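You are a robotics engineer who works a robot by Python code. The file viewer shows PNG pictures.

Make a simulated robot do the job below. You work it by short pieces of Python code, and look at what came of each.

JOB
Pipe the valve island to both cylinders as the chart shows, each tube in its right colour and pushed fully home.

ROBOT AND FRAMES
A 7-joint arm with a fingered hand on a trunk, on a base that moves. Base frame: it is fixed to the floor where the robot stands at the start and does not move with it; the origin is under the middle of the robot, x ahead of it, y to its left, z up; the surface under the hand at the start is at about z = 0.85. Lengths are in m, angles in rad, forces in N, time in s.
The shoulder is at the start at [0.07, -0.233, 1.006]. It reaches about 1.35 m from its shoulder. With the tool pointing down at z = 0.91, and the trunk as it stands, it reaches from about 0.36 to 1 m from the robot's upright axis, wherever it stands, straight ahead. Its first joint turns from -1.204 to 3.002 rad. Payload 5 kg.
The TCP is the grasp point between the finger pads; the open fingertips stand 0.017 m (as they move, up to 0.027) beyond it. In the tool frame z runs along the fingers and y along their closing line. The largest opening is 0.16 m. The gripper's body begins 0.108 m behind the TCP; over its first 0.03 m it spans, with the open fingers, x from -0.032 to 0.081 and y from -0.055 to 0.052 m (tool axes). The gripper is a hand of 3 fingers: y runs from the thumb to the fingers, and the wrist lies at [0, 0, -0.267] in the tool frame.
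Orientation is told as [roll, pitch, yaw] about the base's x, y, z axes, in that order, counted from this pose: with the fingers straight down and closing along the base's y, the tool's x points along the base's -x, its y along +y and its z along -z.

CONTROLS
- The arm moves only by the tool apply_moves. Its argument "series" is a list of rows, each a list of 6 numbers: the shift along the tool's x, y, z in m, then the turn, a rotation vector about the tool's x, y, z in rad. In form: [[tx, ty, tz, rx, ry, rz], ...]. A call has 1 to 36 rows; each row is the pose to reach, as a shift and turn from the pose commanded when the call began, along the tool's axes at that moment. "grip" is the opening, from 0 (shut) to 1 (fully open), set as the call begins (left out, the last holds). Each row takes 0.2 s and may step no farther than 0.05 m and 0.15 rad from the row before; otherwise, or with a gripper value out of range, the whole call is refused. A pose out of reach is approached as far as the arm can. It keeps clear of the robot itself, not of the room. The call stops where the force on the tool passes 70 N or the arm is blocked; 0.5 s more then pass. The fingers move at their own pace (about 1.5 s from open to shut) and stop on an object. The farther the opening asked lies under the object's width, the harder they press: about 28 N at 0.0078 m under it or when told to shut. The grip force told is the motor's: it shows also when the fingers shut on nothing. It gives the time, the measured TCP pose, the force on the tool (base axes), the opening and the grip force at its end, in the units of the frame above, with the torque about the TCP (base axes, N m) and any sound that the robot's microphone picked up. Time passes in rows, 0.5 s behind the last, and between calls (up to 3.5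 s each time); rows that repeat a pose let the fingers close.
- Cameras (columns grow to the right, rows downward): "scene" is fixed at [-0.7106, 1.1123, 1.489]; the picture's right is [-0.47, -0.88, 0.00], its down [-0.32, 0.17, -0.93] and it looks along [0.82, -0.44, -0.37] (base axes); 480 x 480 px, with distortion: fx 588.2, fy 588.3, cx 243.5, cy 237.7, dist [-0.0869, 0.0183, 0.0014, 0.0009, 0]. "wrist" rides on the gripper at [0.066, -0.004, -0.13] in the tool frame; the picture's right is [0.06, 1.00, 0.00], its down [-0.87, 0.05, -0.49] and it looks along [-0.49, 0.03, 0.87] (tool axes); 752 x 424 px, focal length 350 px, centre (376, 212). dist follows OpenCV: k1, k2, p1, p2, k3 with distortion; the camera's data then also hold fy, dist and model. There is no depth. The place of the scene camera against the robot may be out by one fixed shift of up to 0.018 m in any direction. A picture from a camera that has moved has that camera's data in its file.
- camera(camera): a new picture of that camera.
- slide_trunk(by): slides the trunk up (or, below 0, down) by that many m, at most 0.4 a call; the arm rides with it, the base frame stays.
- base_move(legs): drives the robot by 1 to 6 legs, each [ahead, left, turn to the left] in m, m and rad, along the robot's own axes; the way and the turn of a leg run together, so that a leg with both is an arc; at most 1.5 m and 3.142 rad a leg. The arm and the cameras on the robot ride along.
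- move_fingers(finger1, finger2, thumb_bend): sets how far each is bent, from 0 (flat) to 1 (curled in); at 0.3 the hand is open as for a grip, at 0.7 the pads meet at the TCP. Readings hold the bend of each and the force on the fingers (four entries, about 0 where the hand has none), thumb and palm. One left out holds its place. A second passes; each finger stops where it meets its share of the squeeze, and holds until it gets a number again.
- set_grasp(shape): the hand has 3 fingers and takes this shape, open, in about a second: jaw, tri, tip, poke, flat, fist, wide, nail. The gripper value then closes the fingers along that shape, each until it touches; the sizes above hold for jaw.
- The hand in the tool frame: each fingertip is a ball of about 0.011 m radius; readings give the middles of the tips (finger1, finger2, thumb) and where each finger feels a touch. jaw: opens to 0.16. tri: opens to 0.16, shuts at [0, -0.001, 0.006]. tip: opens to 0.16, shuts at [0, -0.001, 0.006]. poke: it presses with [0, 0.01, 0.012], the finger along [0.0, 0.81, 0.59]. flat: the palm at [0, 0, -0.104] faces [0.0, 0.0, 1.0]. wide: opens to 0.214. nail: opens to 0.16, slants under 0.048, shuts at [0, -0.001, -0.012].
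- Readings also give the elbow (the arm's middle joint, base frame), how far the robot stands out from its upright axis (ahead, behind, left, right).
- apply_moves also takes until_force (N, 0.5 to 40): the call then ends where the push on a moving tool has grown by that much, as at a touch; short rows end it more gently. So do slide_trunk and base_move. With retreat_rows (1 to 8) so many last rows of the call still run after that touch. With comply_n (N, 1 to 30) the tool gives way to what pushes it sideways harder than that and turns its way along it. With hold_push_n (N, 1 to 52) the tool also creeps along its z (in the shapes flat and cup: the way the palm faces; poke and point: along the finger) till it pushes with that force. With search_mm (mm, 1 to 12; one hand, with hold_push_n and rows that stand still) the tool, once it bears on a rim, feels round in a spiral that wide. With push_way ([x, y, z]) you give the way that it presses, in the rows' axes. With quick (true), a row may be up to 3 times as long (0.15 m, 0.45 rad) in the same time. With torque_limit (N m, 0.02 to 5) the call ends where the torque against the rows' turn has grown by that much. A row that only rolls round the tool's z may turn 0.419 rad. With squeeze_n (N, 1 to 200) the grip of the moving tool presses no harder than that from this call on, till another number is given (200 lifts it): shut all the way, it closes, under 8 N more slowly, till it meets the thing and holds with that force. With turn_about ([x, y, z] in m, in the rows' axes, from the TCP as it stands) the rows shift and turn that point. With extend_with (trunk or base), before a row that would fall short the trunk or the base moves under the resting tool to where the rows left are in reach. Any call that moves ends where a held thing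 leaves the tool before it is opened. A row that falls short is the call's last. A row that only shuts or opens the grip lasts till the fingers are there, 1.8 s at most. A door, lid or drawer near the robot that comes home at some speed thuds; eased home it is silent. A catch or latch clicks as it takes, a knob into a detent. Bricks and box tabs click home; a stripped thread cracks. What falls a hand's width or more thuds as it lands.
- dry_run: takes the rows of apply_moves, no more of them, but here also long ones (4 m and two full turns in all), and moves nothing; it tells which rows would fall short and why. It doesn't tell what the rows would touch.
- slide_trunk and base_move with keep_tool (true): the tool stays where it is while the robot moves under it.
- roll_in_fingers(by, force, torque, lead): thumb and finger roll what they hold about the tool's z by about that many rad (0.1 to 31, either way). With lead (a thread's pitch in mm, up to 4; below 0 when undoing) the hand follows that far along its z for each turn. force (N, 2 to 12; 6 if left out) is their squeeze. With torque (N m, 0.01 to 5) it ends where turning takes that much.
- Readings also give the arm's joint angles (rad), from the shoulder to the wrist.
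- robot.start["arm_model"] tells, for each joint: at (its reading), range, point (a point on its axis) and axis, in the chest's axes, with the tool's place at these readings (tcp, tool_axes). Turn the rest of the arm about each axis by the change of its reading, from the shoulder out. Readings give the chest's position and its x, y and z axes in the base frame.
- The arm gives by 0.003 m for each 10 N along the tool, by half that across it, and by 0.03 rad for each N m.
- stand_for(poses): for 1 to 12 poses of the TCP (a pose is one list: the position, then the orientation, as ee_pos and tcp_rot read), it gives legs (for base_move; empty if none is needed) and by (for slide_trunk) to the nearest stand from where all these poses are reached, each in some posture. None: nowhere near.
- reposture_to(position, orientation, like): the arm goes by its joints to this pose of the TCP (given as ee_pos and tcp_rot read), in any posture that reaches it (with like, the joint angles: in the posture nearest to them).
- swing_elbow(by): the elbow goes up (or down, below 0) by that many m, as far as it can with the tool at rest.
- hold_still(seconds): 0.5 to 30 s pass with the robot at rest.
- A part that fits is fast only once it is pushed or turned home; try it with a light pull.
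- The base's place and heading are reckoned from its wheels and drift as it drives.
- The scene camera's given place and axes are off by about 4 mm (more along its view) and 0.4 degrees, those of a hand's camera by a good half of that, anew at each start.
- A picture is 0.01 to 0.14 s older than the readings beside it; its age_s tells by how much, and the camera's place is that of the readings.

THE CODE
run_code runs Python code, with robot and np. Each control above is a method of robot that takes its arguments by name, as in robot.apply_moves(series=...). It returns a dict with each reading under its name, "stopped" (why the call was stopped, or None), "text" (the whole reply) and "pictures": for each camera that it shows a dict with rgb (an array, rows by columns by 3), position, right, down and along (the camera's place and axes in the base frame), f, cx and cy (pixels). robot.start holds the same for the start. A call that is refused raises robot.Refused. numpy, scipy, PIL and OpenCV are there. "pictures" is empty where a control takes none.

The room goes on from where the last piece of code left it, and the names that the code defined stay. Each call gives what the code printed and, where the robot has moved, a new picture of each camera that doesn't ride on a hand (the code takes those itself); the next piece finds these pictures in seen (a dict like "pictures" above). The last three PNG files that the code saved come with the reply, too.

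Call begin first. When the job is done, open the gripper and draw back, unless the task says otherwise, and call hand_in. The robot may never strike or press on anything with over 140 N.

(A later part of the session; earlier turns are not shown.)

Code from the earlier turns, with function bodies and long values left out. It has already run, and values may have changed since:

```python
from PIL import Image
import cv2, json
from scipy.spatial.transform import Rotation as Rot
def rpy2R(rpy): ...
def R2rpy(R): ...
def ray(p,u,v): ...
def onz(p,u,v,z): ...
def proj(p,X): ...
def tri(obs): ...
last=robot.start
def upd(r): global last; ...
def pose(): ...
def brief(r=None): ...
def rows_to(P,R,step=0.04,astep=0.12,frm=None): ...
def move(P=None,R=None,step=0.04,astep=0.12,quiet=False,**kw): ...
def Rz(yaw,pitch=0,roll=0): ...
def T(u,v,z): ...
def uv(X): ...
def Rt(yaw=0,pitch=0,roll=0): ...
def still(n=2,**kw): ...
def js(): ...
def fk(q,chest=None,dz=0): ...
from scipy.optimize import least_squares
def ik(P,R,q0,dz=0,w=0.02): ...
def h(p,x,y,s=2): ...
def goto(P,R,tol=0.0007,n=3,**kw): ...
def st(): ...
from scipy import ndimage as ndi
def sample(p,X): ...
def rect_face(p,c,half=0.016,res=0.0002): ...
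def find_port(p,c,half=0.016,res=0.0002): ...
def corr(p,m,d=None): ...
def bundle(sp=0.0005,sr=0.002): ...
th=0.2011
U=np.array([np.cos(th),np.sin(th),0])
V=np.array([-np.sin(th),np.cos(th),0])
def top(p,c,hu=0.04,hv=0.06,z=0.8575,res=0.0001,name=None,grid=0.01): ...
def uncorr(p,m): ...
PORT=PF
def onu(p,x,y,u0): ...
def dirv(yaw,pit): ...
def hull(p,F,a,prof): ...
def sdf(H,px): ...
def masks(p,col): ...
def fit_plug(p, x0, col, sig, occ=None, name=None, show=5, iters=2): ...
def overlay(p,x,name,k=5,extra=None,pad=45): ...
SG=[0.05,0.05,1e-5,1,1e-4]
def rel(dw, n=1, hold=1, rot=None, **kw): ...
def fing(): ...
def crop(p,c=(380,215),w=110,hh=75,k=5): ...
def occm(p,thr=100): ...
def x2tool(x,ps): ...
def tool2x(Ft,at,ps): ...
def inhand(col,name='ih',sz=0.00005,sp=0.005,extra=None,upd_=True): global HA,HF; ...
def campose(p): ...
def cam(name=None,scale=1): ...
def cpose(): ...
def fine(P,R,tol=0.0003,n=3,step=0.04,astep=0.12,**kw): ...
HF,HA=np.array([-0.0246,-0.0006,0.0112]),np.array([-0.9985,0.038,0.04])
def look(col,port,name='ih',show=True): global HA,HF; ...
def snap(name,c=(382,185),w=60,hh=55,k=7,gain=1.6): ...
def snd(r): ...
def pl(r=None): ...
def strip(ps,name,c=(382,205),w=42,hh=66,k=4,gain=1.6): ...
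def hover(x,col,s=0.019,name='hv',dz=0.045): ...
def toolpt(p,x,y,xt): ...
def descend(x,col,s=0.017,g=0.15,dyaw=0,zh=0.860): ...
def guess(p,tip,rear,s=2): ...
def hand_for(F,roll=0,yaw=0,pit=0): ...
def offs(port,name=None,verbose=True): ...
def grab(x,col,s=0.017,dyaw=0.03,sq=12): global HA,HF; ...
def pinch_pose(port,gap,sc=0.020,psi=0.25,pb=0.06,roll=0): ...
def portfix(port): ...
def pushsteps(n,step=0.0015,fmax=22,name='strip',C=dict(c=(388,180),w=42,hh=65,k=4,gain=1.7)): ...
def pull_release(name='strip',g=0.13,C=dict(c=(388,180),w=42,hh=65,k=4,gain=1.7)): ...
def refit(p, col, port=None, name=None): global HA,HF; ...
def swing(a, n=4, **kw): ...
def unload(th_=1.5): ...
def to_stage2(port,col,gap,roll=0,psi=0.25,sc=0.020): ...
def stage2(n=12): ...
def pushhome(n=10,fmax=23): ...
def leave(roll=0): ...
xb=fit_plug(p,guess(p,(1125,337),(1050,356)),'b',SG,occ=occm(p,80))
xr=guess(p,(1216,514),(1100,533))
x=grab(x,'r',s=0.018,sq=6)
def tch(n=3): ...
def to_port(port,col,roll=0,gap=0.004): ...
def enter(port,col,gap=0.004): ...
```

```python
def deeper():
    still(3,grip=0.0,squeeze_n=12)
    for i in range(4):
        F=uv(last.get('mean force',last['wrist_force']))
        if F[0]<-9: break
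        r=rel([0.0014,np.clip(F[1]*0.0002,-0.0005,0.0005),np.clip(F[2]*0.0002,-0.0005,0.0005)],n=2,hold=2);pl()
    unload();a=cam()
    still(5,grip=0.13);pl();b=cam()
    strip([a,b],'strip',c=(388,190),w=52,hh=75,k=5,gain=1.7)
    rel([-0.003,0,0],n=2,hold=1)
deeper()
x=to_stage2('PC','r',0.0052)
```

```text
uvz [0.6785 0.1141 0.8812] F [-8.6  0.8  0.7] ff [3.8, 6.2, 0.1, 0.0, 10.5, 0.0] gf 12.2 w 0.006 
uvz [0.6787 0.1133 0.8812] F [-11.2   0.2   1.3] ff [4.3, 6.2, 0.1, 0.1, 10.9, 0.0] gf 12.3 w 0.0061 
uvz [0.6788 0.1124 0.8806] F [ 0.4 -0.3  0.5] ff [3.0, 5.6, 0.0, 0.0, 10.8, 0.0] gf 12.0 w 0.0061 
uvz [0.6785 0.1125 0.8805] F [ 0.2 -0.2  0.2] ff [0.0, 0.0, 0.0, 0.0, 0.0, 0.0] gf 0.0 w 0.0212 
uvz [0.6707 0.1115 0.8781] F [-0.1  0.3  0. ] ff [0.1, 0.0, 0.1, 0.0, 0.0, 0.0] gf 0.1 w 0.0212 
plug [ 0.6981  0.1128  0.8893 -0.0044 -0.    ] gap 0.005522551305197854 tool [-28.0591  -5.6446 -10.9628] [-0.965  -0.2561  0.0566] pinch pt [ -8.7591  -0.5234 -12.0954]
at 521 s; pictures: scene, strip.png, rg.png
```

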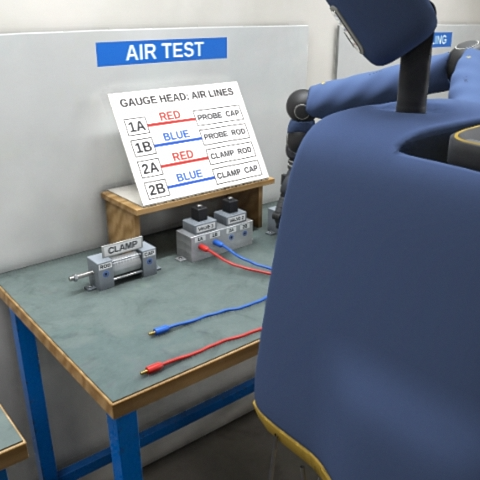

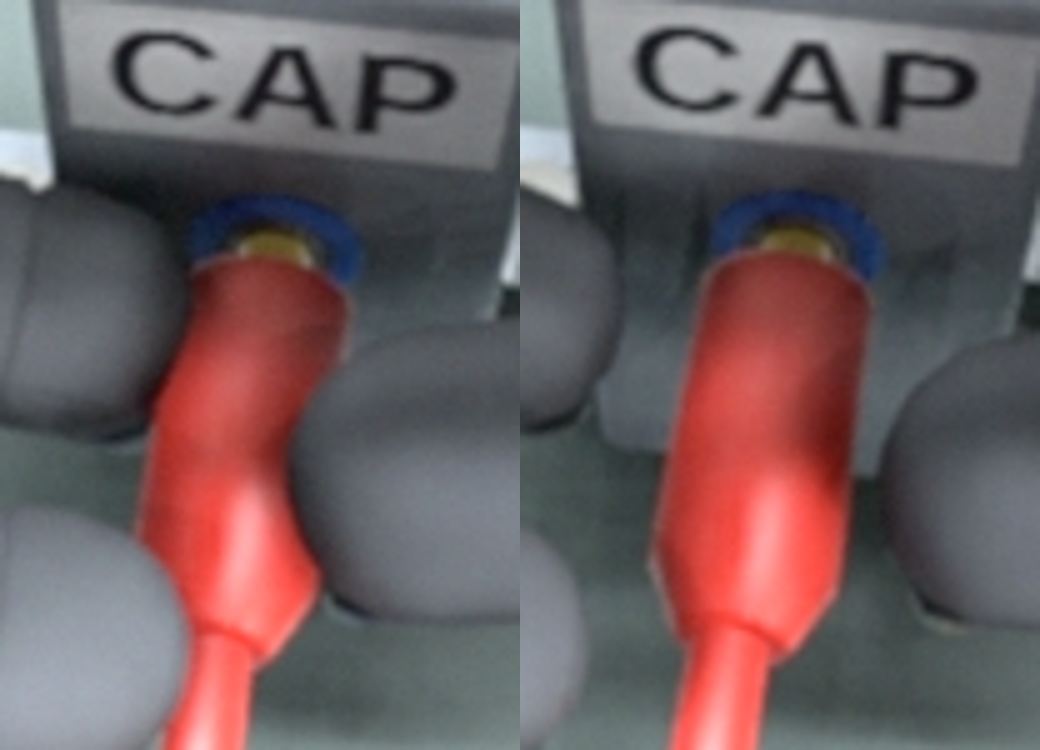

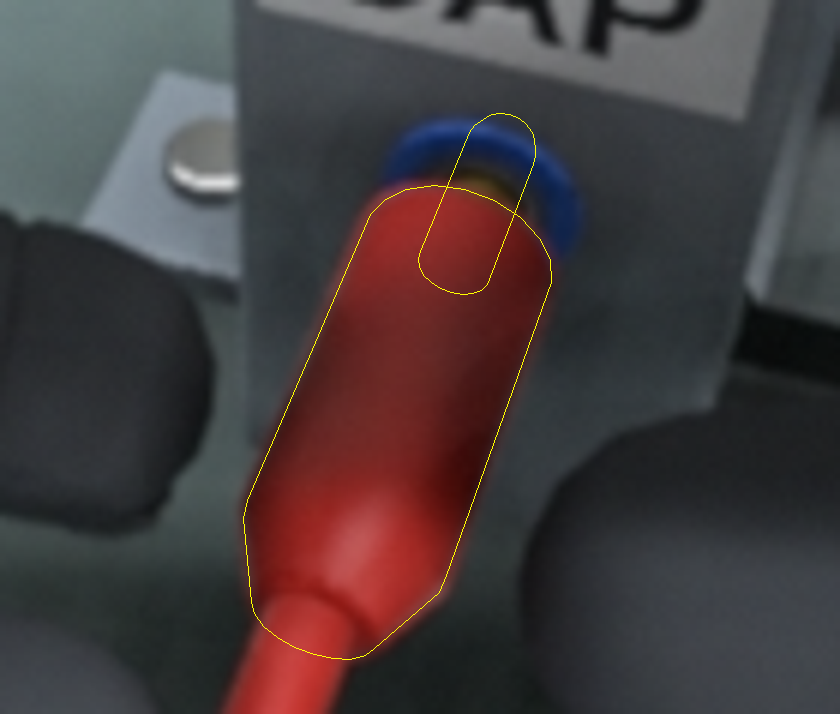

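```python
rel([0.001,0,0],hold=1)
still(6,grip=0.0,squeeze_n=16);pl();print(last.get('touch'))
pushhome(14)
```

```text
uvz [0.6711 0.1102 0.8769] F [-1.3  0.3  0.2] ff [0.1, 6.2, 0.0, 0.0, 13.6, 0.0] gf 15.7 w 0.0056 
[None, [-0.0133, 0.0052, -0.0118], [-0.0019, -0.0085, -0.0137]]
uvz [0.6714 0.1099 0.877 ] F [-4.8 -0.6  0.4] ff [0.1, 6.9, 0.0, 0.0, 13.5, 0.0] gf 15.3 w 0.0055 
uvz [0.6718 0.1114 0.876 ] F [-8.2 -0.9  0.4] ff [0.1, 7.1, 0.0, 0.1, 15.0, 0.0] gf 15.5 w 0.0054 
uvz [0.6737 0.1114 0.8766] F [-11.3  -0.5   0.6] ff [0.0, 7.5, 0.0, 0.0, 15.1, 0.0] gf 15.8 w 0.0045 
uvz [0.6733 0.1112 0.8776] F [-14.2  -0.2   1.2] ff [0.0, 8.0, 0.0, 0.0, 15.1, 0.0] gf 15.8 w 0.0045 
uvz [0.6766 0.11   0.8776] F [-10.1  -0.5   0.6] ff [0.0, 6.9, 0.0, 0.1, 15.4, 0.0] gf 15.8 w 0.0044 
    ['heard: snap']
uvz [0.6775 0.1111 0.8771] F [-10.8  -0.8   0.5] ff [0.1, 7.0, 0.0, 0.0, 15.6, 0.0] gf 16.5 w 0.0044 
uvz [0.6772 0.1102 0.8791] F [-11.2   0.   -0.2] ff [0.1, 6.9, 0.0, 0.0, 15.0, 0.0] gf 15.7 w 0.0044 
uvz [0.6779 0.1104 0.8768] F [-17.4   1.2   0.7] ff [0.3, 8.3, 0.0, 0.0, 15.0, 0.0] gf 16.2 w 0.0044 
snap True [[0.0051, 0.0056, -0.0099], [-0.0135, 0.0058, -0.0122], [-0.0015, -0.0067, -0.0136]]
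at 531 s; pictures: scene, strip.png
```

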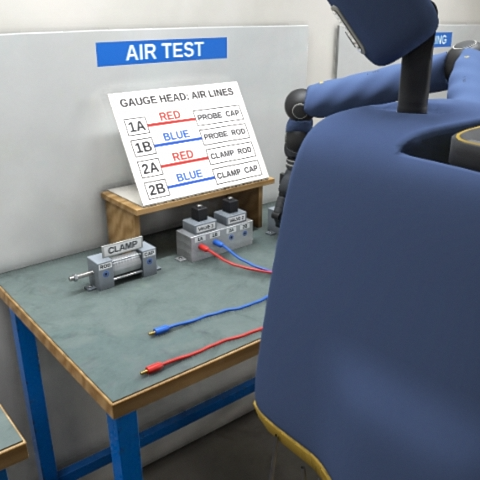

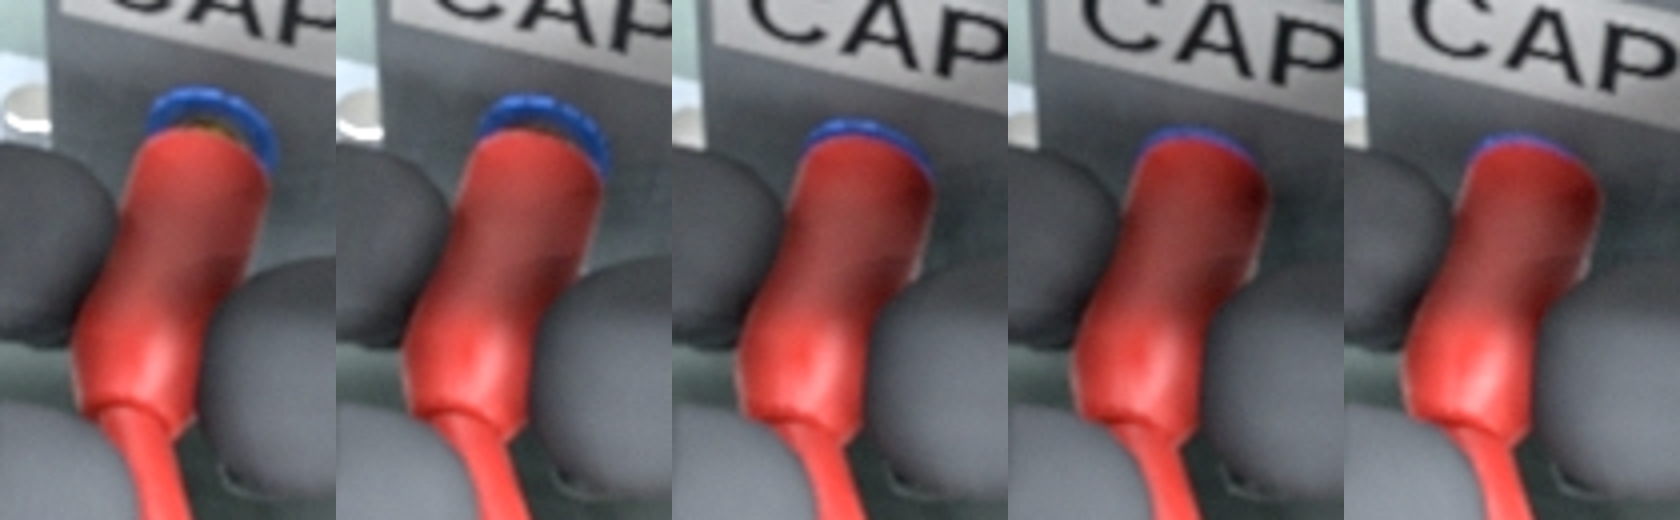

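```python
a=cam();rel([0.0013,0,0],n=2,hold=2);pl();b=cam()
strip([a,b],'s2',c=(392,160),w=30,hh=25,k=10,gain=1.7)
pull_release();leave()
move(T(0.60,-0.03,1.0),Rt(0,0.1),quiet=True,grip=0.8);still(2);st();p=cam('w2',2)
```

```text
uvz [0.6782 0.1107 0.8766] F [-21.4   0.2   1.3] ff [0.5, 8.2, 0.0, 0.1, 15.7, 0.1] gf 15.7 w 0.0044 
uvz [0.6775 0.1107 0.8784] F [ 5.8  0.7 -0.2] ff [0.0, 7.5, 0.0, 0.0, 15.1, 0.0] gf 15.7 w 0.0043 
uvz [0.6776 0.1097 0.879 ] F [ 0.8  0.1 -0. ] ff [0.1, 0.1, 0.0, 0.0, 0.0, 0.0] gf 0.0 w 0.0212 
uvz [0.6558 0.1109 0.9322] F [-0.2  0.5  0.1] ff [0.0, 0.0, 0.1, 0.1, 0.0, 0.1] gf 0.0 w 0.0212 
uvz [ 0.6005 -0.0282  1.0002] rpy [0.     0.103  0.0009] F [-0.3409  0.0797  0.31  ] w 0.1272 gf 0.1 q [2.429, 1.044, -2.515, 1.67, -1.471, 0.41, 0.429]
at 543 s; pictures: scene, s2.png, strip.png, w2.png
```

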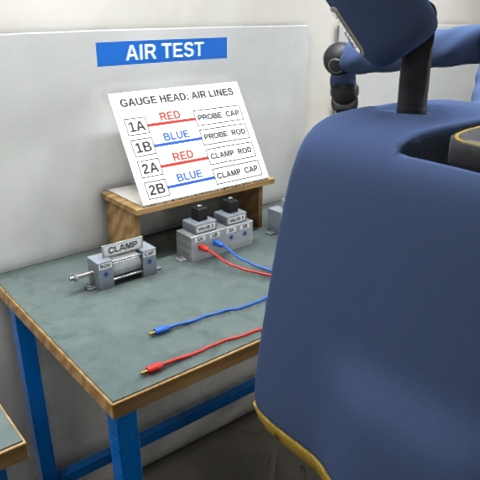

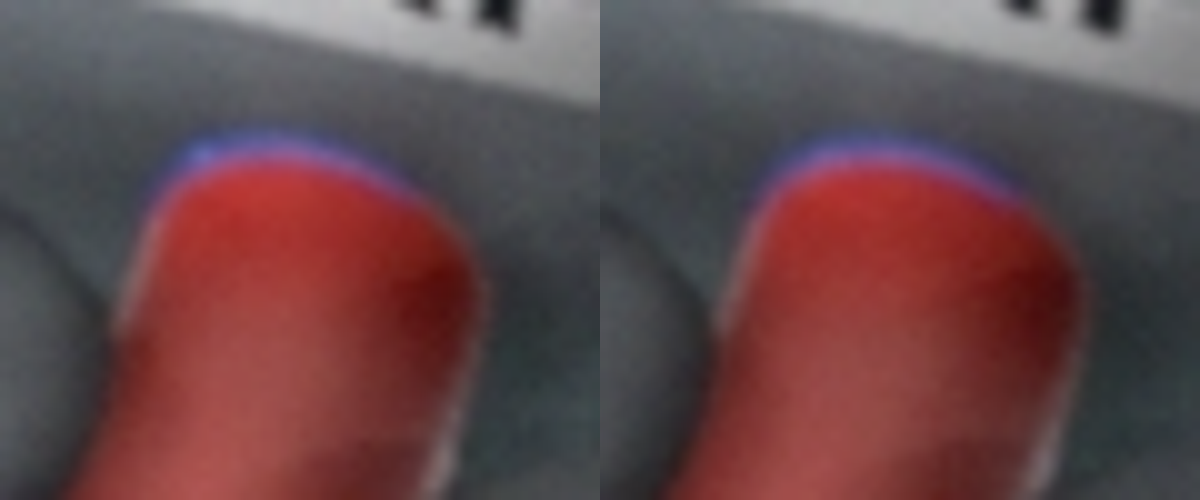

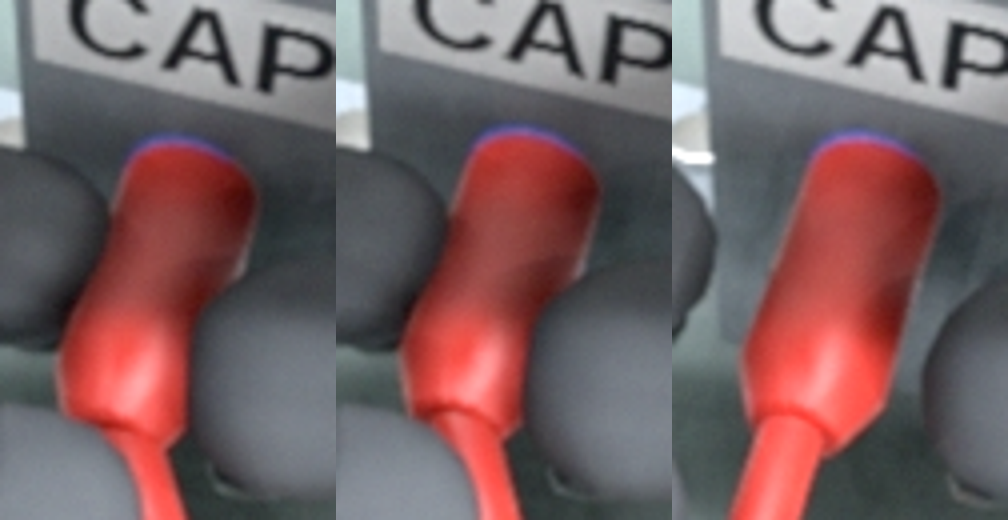

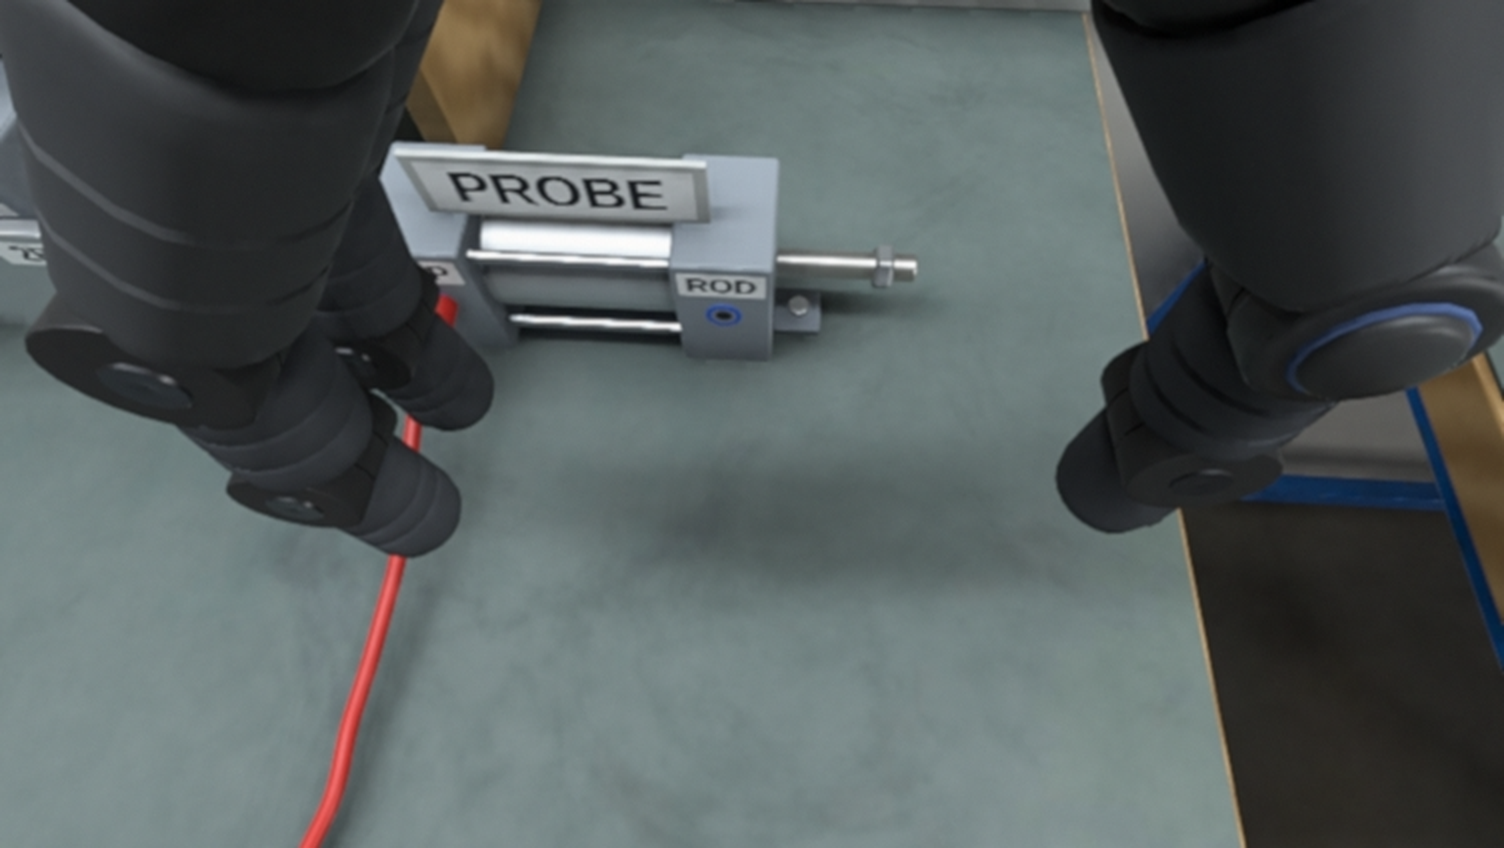

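```python
move(T(0.47,0.16,1.08),Rt(0,0.15),quiet=True,grip=1.0);still(2);st();p=cam('w2',2)
```

```text
uvz [0.4699 0.1606 1.0804] rpy [-0.001   0.149  -0.0051] F [0.1619 0.2936 0.02  ] w 0.1595 gf 0.2 q [2.665, 0.977, -2.48, 2.145, -1.456, 0.599, 0.908]
at 547 s; pictures: scene, w2.png
```

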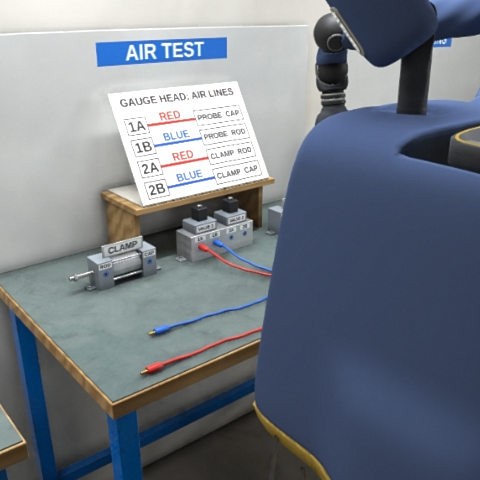

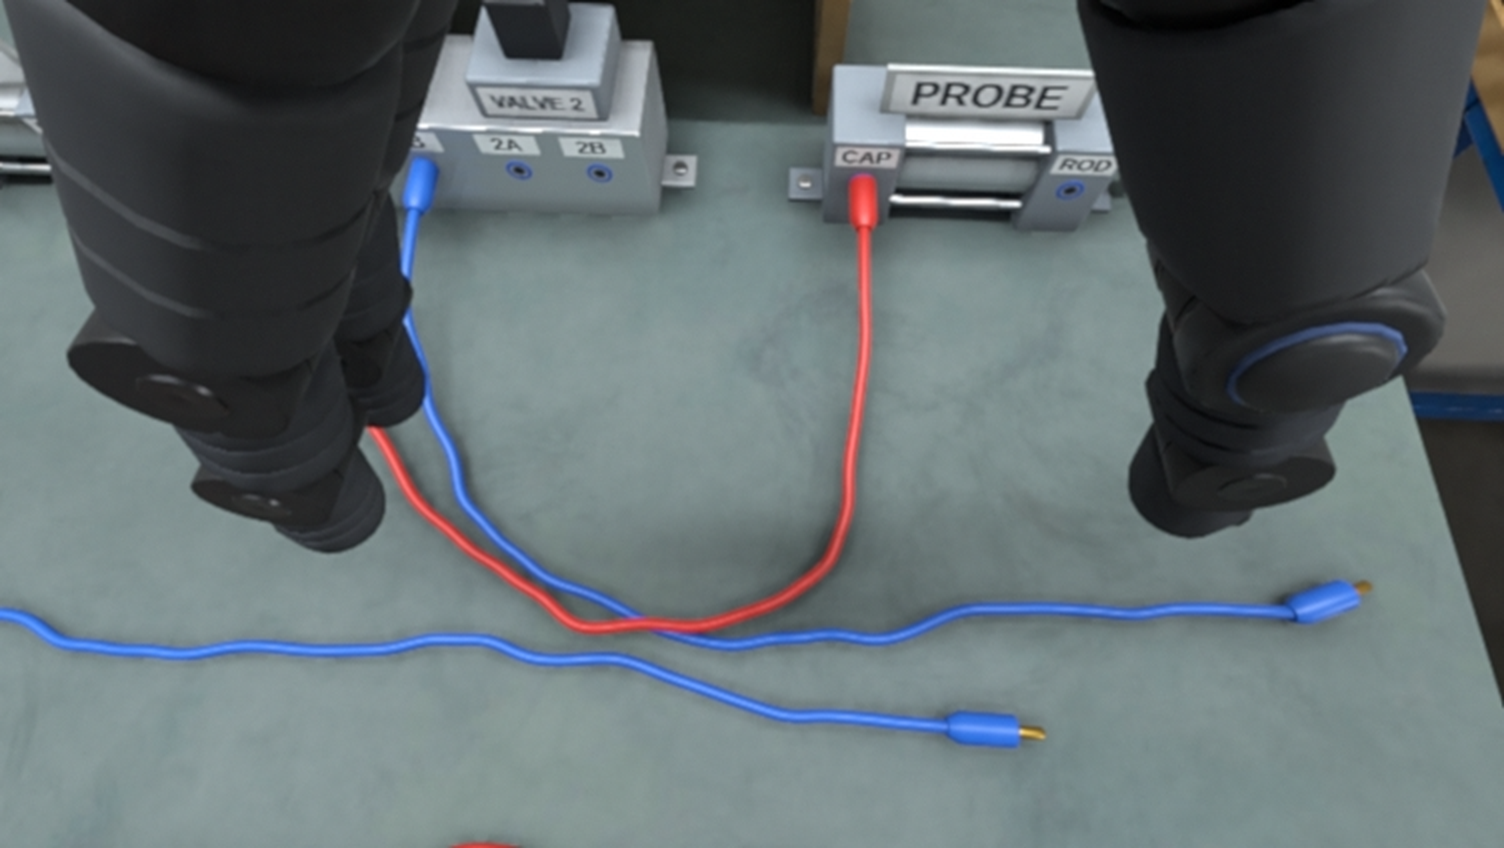

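```python
xb=fit_plug(p,guess(p,(1372,585),(1290,611)),'b',SG,occ=occm(p,80));print('blue1',xb)
XB2=fit_plug(p,guess(p,(1044,733),(946,726)),'b',SG,occ=occm(p,80));print('blue2',XB2)
G=T(*xb[:3])-0.018*dirv(xb[3],0)
for z in [0.90,0.848]:
    G[2]=z;print(robot.dry_run(series=rows_to(G,Rt(xb[3]),0.05,0.15))['text'].split('\n')[0])
    q,e,m=ik(G,Rt(xb[3]),np.array(last['joint angles']));print('    ',np.round(q,2),round(e,3),round(m,2))
```

```text
blue1 [ 0.4853 -0.1337  0.8583 -1.2584 -0.    ]
blue2 [ 0.4127  0.0363  0.8583 -1.5862 -0.    ]
would fall short: row 2, 3, 4, 5, 6, 7, 8, 9 (row 2: joint 3, 5 at its end (1 is at the shoulder); short by 0.021 m and 0.07 rad; another posture of the arm reaches the last pose; with extend_with the robot looks for a place from which the rows are in reach)
     [ 2.5   1.41 -2.57  1.8  -1.47  0.11  1.58] 0.321 0.0
would fall short: row 2, 3, 4, 5, 6, 7, 8, 9 (row 2: joint 3, 5 at its end (1 is at the shoulder); short by 0.011 m and 0.035 rad; another posture of the arm reaches the last pose; with extend_with the robot looks for a place from which the rows are in reach)
     [ 2.48  1.47 -2.57  1.83 -1.47  0.05  1.57] 0.025 0.0
at 547 s; pictures: scene
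```

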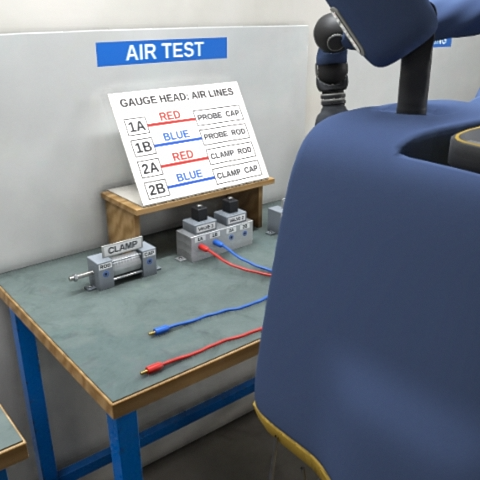

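```python
move(T(0.52,0.33,1.08),Rt(0,0),quiet=True)
r=upd(robot.base_move(legs=[[0,-0.27,0]]));print(r['stopped'],r['robot x, y, heading']);st()
def register(views,free):
    global th,U,V,PORT
    obs=[]
    for (u,v,z,yaw,pit) in views:
        move(T(u,v,z),Rt(yaw,pit),quiet=True,grip=1.0);still(2);p=cam()
        for k in free:
            f=find_port(p,PORT[k],half=0.022,res=0.00025)
            if f is not None and f[1]>0.74: obs.append((p,k,f[0]))
    print(len(obs),[k for _,k,_ in obs])
    c=np.mean([PORT[k] for _,k,_ in obs],0)
    def W(y,k):
        return Rot.from_rotvec([0,0,y[3]]).as_matrix()@T(*(PORT[k]-c))+T(*(c+y[:3]))
    s=least_squares(lambda y:np.r_[np.ravel([proj(p,W(y,k))[0]-px for p,k,px in obs]),y[3]/0.01],np.zeros(4),x_scale=1e-3)
    print('shift',s.x,'rms',np.sqrt(np.mean(s.fun**2)))
    PW={k:W(s.x,k) for k in PORT}
    th+=s.x[3];U=np.array([np.cos(th),np.sin(th),0]);V=np.array([-np.sin(th),np.cos(th),0])
    PORT={k:uv(X) for k,X in PW.items()};print(th,PORT)
register([(0.58,0.29,1.0,0,0),(0.61,0.27,0.95,0,-0.25),(0.58,0.2,0.97,0.5,-0.2),(0.58,0.06,0.97,-0.4,-0.2),(0.61,0.0,0.94,0,-0.2),(0.58,-0.06,0.99,0.4,0)],['A2','B2','PR'])
```

```text
None [-0.1368, 0.3045, 0.201]
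uvz [0.5199 0.06   1.0799] rpy [ 0.002   0.001  -0.0001] F [ 1.0597  0.1922 -0.9   ] w 0.1595 gf 0.0 q [2.506, 0.761, -2.264, 2.211, -1.211, 0.518, 1.309]
11 ['A2', 'B2', 'A2', 'B2', 'A2', 'B2', 'B2', 'PR', 'B2', 'PR', 'PR']
shift [-0.0009  0.0013 -0.0004 -0.0014] rms 0.849234945020483
0.19970931915114082 {'CR': array([0.7028, 0.6949, 0.8886]), 'CC': array([0.7025, 0.5747, 0.8889]), 'A1': array([0.7023, 0.4206, 0.8892]), 'B1': array([0.7022, 0.3727, 0.8892]), 'A2': array([0.7022, 0.3169, 0.8892]), 'B2': array([0.7021, 0.2691, 0.8893]), 'PC': array([0.7025, 0.115 , 0.8889]), 'PR': array([ 0.7025, -0.0049,  0.8888])}
at 565 s; pictures: scene
```

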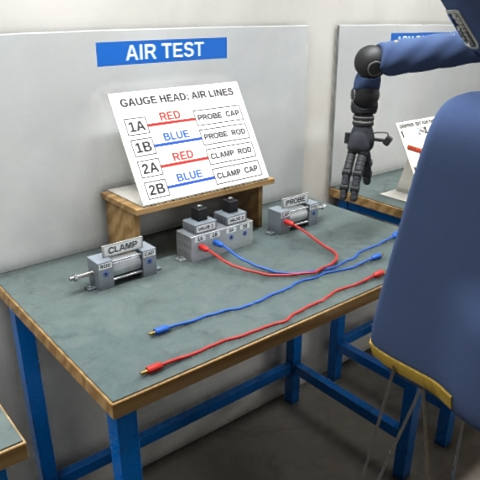

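```python
move(T(0.50,-0.10,0.96),Rt(-1.0),quiet=True,grip=0.15);st()
x=hover(xb+[-0.001,0.002,0,0,0],'b',s=0.018,dz=0.035);st()
p=cam('w',1)
```

```text
uvz [ 0.5003 -0.1022  0.9605] rpy [-0.001  -0.001  -0.9987] F [-0.1389 -0.6861  0.8   ] w 0.0252 gf 0.1 q [2.307, 1.133, -2.224, 2.208, -1.429, 0.244, 1.991]
plug [ 0.485  -0.1311  0.8583 -1.2225 -0.    ]
uvz [ 0.4802 -0.1128  0.8946] rpy [-0.002  -0.001  -1.2577] F [-0.0761  0.1786  0.03  ] w 0.0234 gf 0.0 q [2.22, 1.192, -2.26, 2.244, -1.374, 0.122, 2.239]
at 569 s; pictures: scene, hv.png, w.png
```

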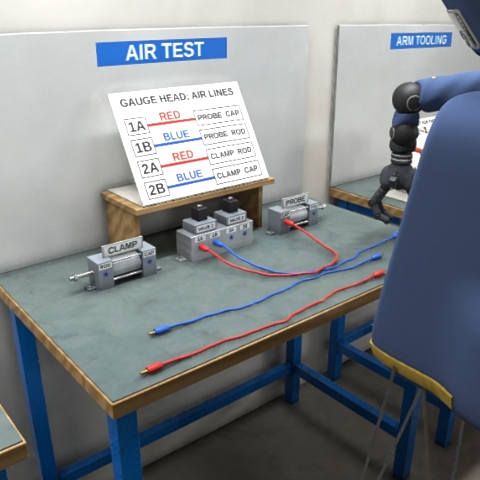

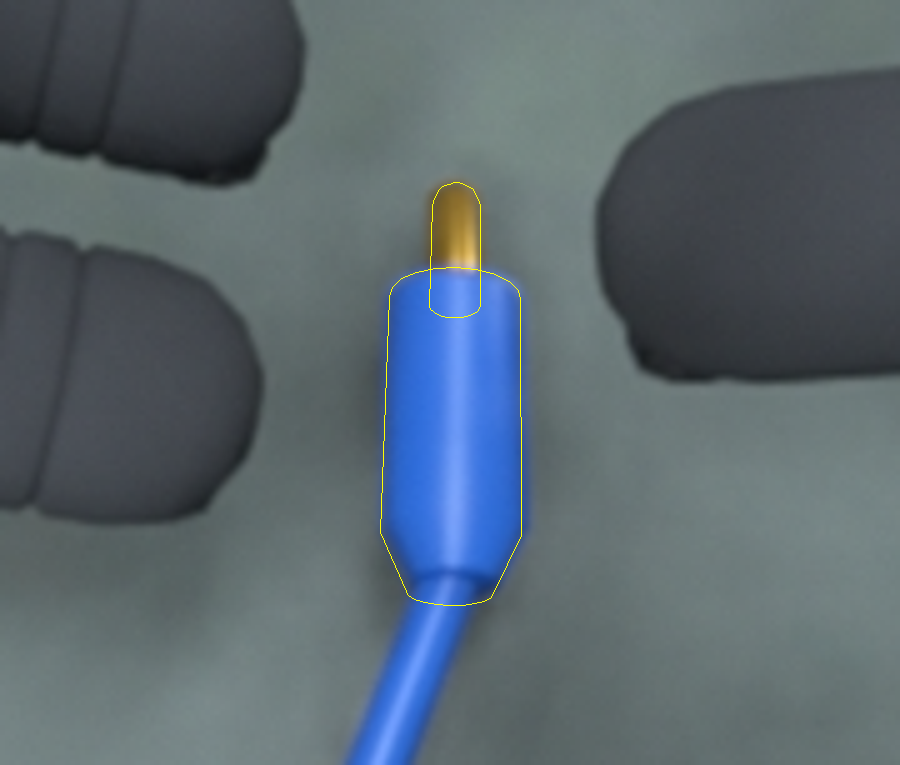

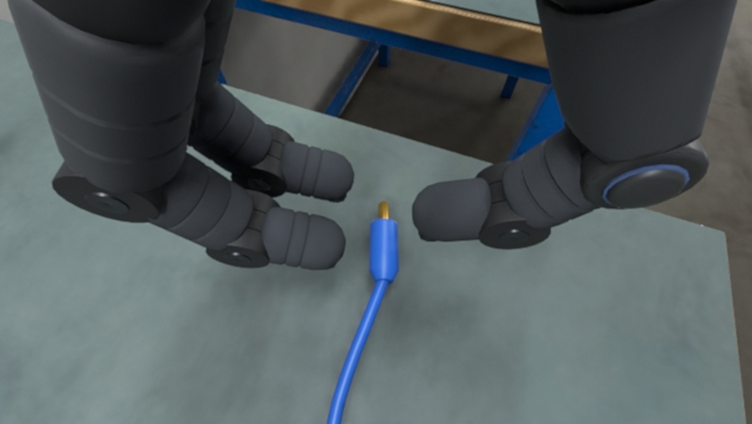

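```python
def find_port_near(p,c,half=0.012,res=0.0002):
    im,X=rect_face(p,c,half,res)
    ch=((im[...,2]-im[...,0])/(im[...,2]+im[...,0]+15)).astype(np.float32)
    g=np.arange(-0.009,0.009+res/2,res);gx,gy=np.meshgrid(g,g);rr=np.hypot(gx,gy)
    t=ndi.gaussian_filter(((rr>0.0047)&(rr<0.0071)).astype(float),2.5).astype(np.float32)
    # direction, on the face, in which the plug covers the ring
    w=uv(p['position']-T(*c));d=np.array([w[1],w[2]]);d/=np.linalg.norm(d)
    mk=((rr<0.009)&~(((gx*d[0]+gy*d[1])>0.55*rr)&(rr>0.002))).astype(np.float32)
    m=cv2.matchTemplate(ch,t,cv2.TM_CCOEFF_NORMED,mask=mk)
    i,j=np.unravel_index(np.nanargmax(m),m.shape);o=len(g)//2
    return proj(p,X[i+o,j+o])[0],m[i,j]
def offs(port,name=None,verbose=True):
    p=cam('off',0);P,R=p['pose']
    f=find_port_near(p,PORT[port],half=0.013);f0=find_port(p,PORT[port],half=0.012)
    o,d=ray(p,*f[0]);o2=o+(pose()[0]-P)*0.5
    c=o+d*((T(*PORT[port])-o2)@d)
    tip=P+R@(HF+0.014*HA);e=uv(tip-c);a=uv(R@HA)
    if verbose: print('q %.2f/%.2f'%(f[1],f0[1]),np.round(f[0]-f0[0],1),'tip-port mm',np.round(e*1000,1),'axis',np.round(a,3))
    return e,p,c
x=grab(x,'b',s=0.018,sq=6);HM=HF-0.015*HA
rel([0,0,0.035],n=3,hold=0)
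move(T(0.56,-0.06,0.895),Rt(-0.6),step=0.02,astep=0.1,quiet=True);pl()
to_port('PR','b')
```

```text
corr [ 2.7286 -1.3672  1.2352 -6.489  -5.8154 -3.7576]
corr [-0.7881 -0.2717  1.6214  4.1005  5.7039 -1.1784]
uvz [ 0.4774 -0.1148  0.8498] F [ 0.1 -0.  -0.1] ff [0.2, 0.1, 0.0, 0.0, 0.3, 0.1] gf 0.0 w 0.0234 
tool F [-17.2364  -1.142  -10.1447]
uvz [ 0.4767 -0.1154  0.8486] F [0.2 0.2 3. ] ff [2.5, 2.7, 0.0, 0.0, 5.5, 0.0] gf 4.6 w 0.0098 
on bench [-18.2637  -2.4505 -10.228 ] [-0.9941 -0.1084 -0.0065]
uvz [ 0.4778 -0.1138  0.8541] F [ 0.1  0.1 -0.2] ff [1.9, 2.6, 0.1, 0.0, 4.8, 0.1] gf 6.0 w 0.0085 
tips [[0.0151, 0.014, -0.0121], [-0.0153, 0.0141, -0.0122], [-0.0004, -0.0165, -0.0135]] ff [1.9, 2.6, 0.1, 0.0, 4.8, 0.1] bend [0.73, 0.73, 0.59] w 0.0085 gf 6.0
[[0.0127, 0.0064, -0.0102], [-0.0145, 0.0058, -0.0102], [-0.0008, -0.008, -0.01]]
plug x [ 0.4833 -0.1333  0.8642 -1.2923 -0.    ] | tool F [-18.6336  -2.0883  -9.0028] yaw -0.106 pitch 0.006
uvz [ 0.5605 -0.0599  0.8942] F [ 0.   0.  -0.1] ff [2.0, 2.7, 0.1, 0.0, 4.7, 0.1] gf 6.1 w 0.0084 
uvz [ 0.6505 -0.0053  0.8814] F [-0.7 -0.3  0.3] ff [1.8, 2.4, 0.0, 0.0, 4.7, 0.1] gf 6.6 w 0.0084 
[[0.0121, 0.0061, -0.0102], [-0.0137, 0.0066, -0.0102], [-0.0015, -0.0082, -0.0103]]
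q 0.91/0.85 [ 0.1 -1.2] tip-port mm [-19.5  -0.7  -0. ] axis [ 1.    -0.003 -0.005]
mid [-3.8112 -0.6265 -8.9941] yaw -0.107 pitch -0.014 tip [-32.6419  -3.7293  -8.5913]
at 586 s; pictures: scene, ih.png, rf.png, w.png
```

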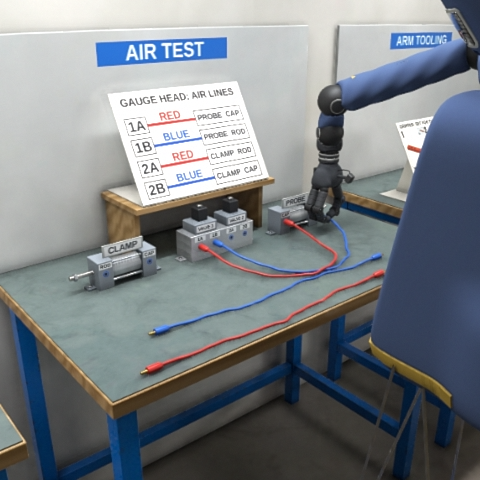

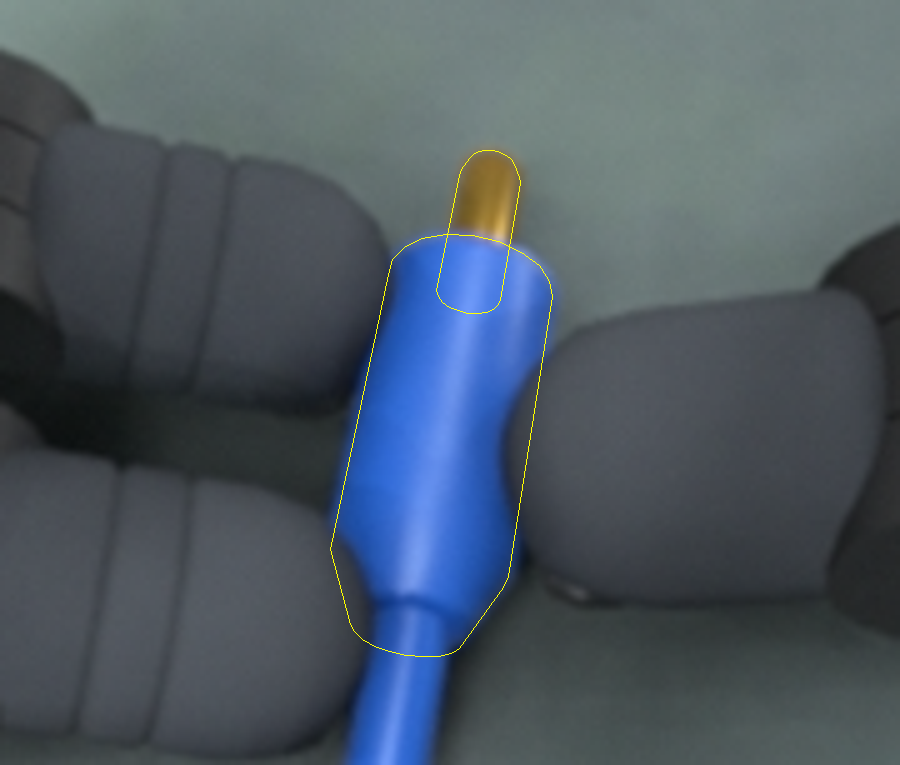

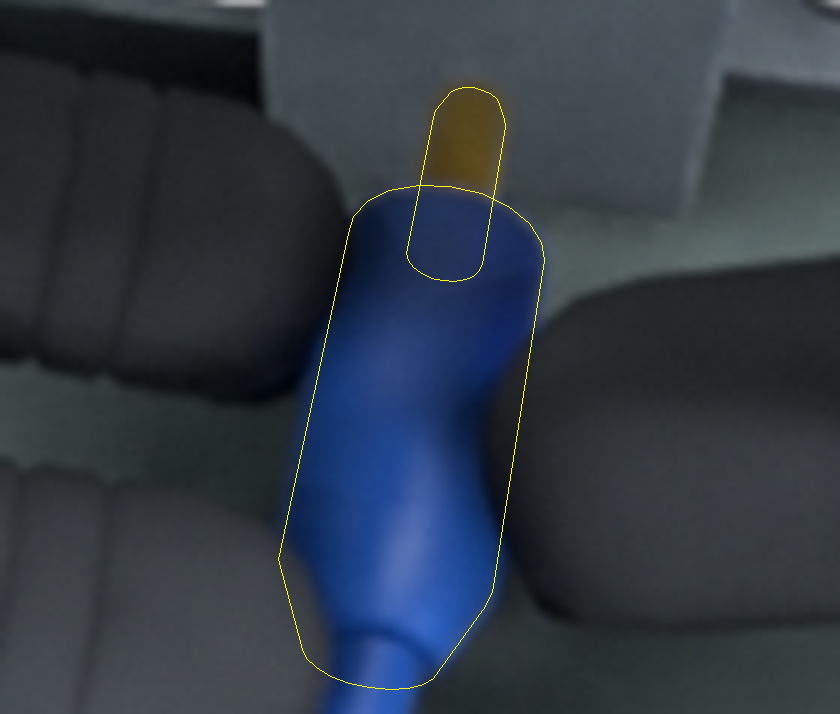

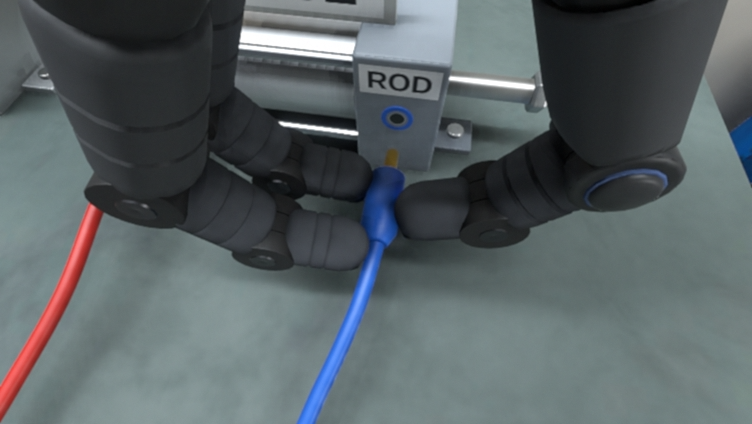

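```python
enter('PR','b')
```

```text
q 0.91/0.85 [ 0.1 -1.2] tip-port mm [-19.4  -0.9  -0.5] axis [ 1.    -0.004 -0.025]
q 0.84/0.44 [ 0.  -0.6] tip-port mm [-2.7  0.  -1.1] axis [ 1.    -0.007 -0.027]
q 0.90/0.60 [ 0.  -0.6] tip-port mm [-4.6 -0.6 -0.1] axis [ 1.    -0.004 -0.026]
uvz [ 0.6725 -0.0058  0.881 ] F [-1.5  0.5  0.1] ff [1.7, 3.3, 0.0, 0.1, 4.3, 0.0] gf 6.2 w 0.0085 
q 0.76/0.20 [12.   7.6] tip-port mm [ 3.1 -0.8  0.2] axis [ 1.    -0.006 -0.026]
uvz [ 0.6731 -0.0041  0.8806] F [-3.2  0.8  0.3] ff [2.0, 2.8, 0.1, 0.1, 4.7, 0.0] gf 5.7 w 0.0085 
uvz [ 0.6735 -0.0043  0.8809] F [-4.   0.8  0.4] ff [2.1, 2.8, 0.0, 0.0, 4.4, 0.0] gf 5.9 w 0.0085 
uvz [ 0.6761 -0.0044  0.8812] F [-3.   0.2  0.7] ff [2.1, 2.8, 0.0, 0.0, 4.5, 0.0] gf 6.8 w 0.0085 
uvz [ 0.6781 -0.0038  0.8807] F [-4.6 -0.1  0.3] ff [2.5, 2.2, 0.0, 0.1, 4.4, 0.1] gf 5.7 w 0.0085 
uvz [ 0.6781 -0.0043  0.8812] F [-5.1  0.1  0.4] ff [3.1, 2.6, 0.1, 0.1, 4.3, 0.0] gf 5.8 w 0.0082 
[[0.0121, 0.006, -0.0089], [-0.0175, 0.0083, -0.0101], [-0.0014, -0.007, -0.0106]]
at 597 s; pictures: scene, strip.png
```

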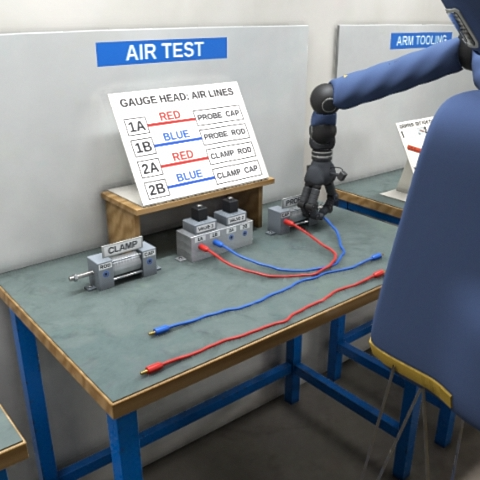

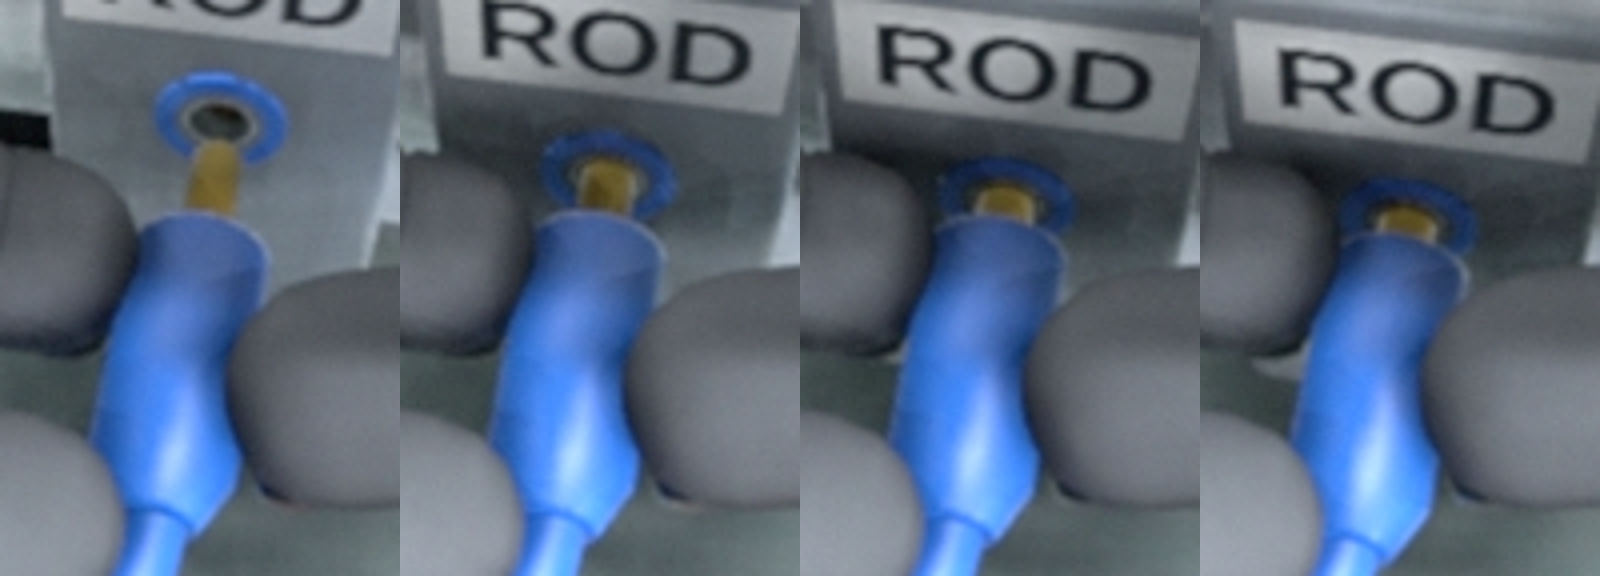

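```python
def regrip(port,col,gap=0.007,roll=0,psi=0.25):
    unload();still(5,grip=0.13);pl()
    rel([-0.003,0,0],n=2,hold=1)
    x=to_stage2(port,col,gap,roll=roll,psi=psi)
    return x
x=regrip('PR','b')
```

```text
uvz [ 0.6776 -0.0042  0.8809] F [-1.1 -0.6  1. ] ff [2.1, 2.2, 0.0, 0.1, 4.6, 0.0] gf 4.3 w 0.0082 
uvz [ 0.6778 -0.0044  0.881 ] F [-0.3 -0.1  0.4] ff [0.0, 0.0, 0.2, 0.0, 0.0, 0.1] gf 0.1 w 0.02 
uvz [ 0.6684 -0.0052  0.8787] F [0.2 0.3 0.2] ff [0.0, 0.0, 0.1, 0.0, 0.1, 0.0] gf 0.0 w 0.0202 
plug [ 0.6948 -0.0053  0.8888 -0.0014 -0.    ] gap 0.007731830961233532 tool [-27.059   -5.3286  -9.9121] [-0.9669 -0.2484  0.059 ] pinch pt [ -7.7217  -0.3608 -11.0913]
at 602 s; pictures: scene, rg.png
```

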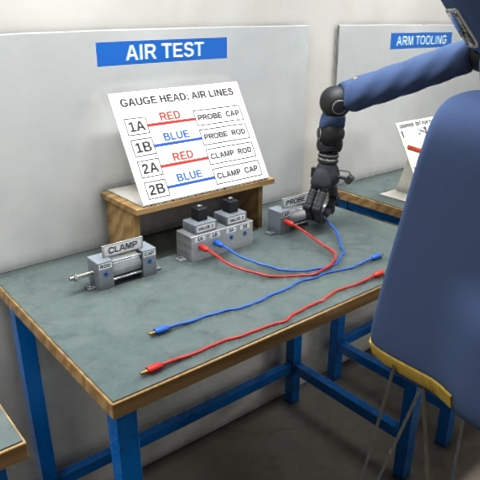

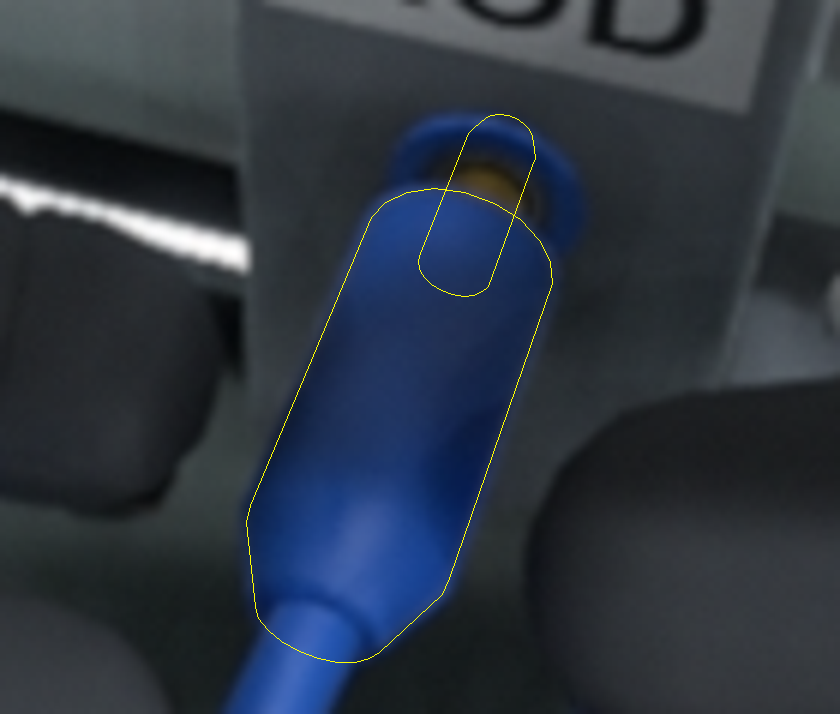

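```python
rel([0,0,-0.0008],hold=1)
still(6,grip=0.0,squeeze_n=16);pl();print(last.get('touch'))
ok=pushhome(15)
```

```text
uvz [ 0.6678 -0.0058  0.8766] F [-1.6  0.7  0.2] ff [0.0, 6.7, 0.0, 0.1, 13.0, 0.1] gf 15.8 w 0.0062 
[None, [-0.0129, 0.005, -0.0121], [-0.0027, -0.0071, -0.0137]]
uvz [ 0.6681 -0.0069  0.8761] F [-4.6 -0.4 -0. ] ff [0.1, 7.4, 0.0, 0.0, 13.9, 0.0] gf 15.8 w 0.0046 
uvz [ 0.6686 -0.0068  0.8764] F [-8.2 -1.4  0.4] ff [0.1, 7.3, 0.0, 0.1, 14.7, 0.0] gf 15.6 w 0.0042 
uvz [ 0.6691 -0.006   0.8758] F [-10.2  -1.1   0.5] ff [0.0, 7.9, 0.0, 0.0, 14.6, 0.1] gf 15.6 w 0.0041 
uvz [ 0.6718 -0.0067  0.8778] F [-11.3  -0.6   0.2] ff [0.0, 7.5, 0.0, 0.0, 14.8, 0.1] gf 15.9 w 0.0041 
uvz [ 0.6719 -0.008   0.8759] F [-11.    0.3   1.8] ff [0.0, 8.4, 0.1, 0.1, 14.8, 0.0] gf 16.5 w 0.0038 
uvz [ 0.6733 -0.0084  0.8768] F [-11.3   1.1   1.4] ff [0.1, 8.6, 0.0, 0.0, 14.6, 0.1] gf 15.9 w 0.0038 
    ['heard: snap']
uvz [ 0.6734 -0.0061  0.8771] F [-11.4  -0.4   0.6] ff [0.1, 7.8, 0.0, 0.1, 15.0, 0.1] gf 15.5 w 0.0038 
uvz [ 0.6737 -0.0061  0.8773] F [-15.3  -0.1   0.6] ff [0.0, 8.0, 0.0, 0.0, 15.1, 0.0] gf 16.1 w 0.0038 
uvz [ 0.6738 -0.0061  0.8774] F [-17.1  -0.5   1. ] ff [0.1, 8.0, 0.1, 0.0, 15.0, 0.0] gf 16.4 w 0.0038 
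snap True [None, [-0.0129, 0.0061, -0.0112], [-0.0025, -0.007, -0.013]]
at 617 s; pictures: scene, strip.png
```

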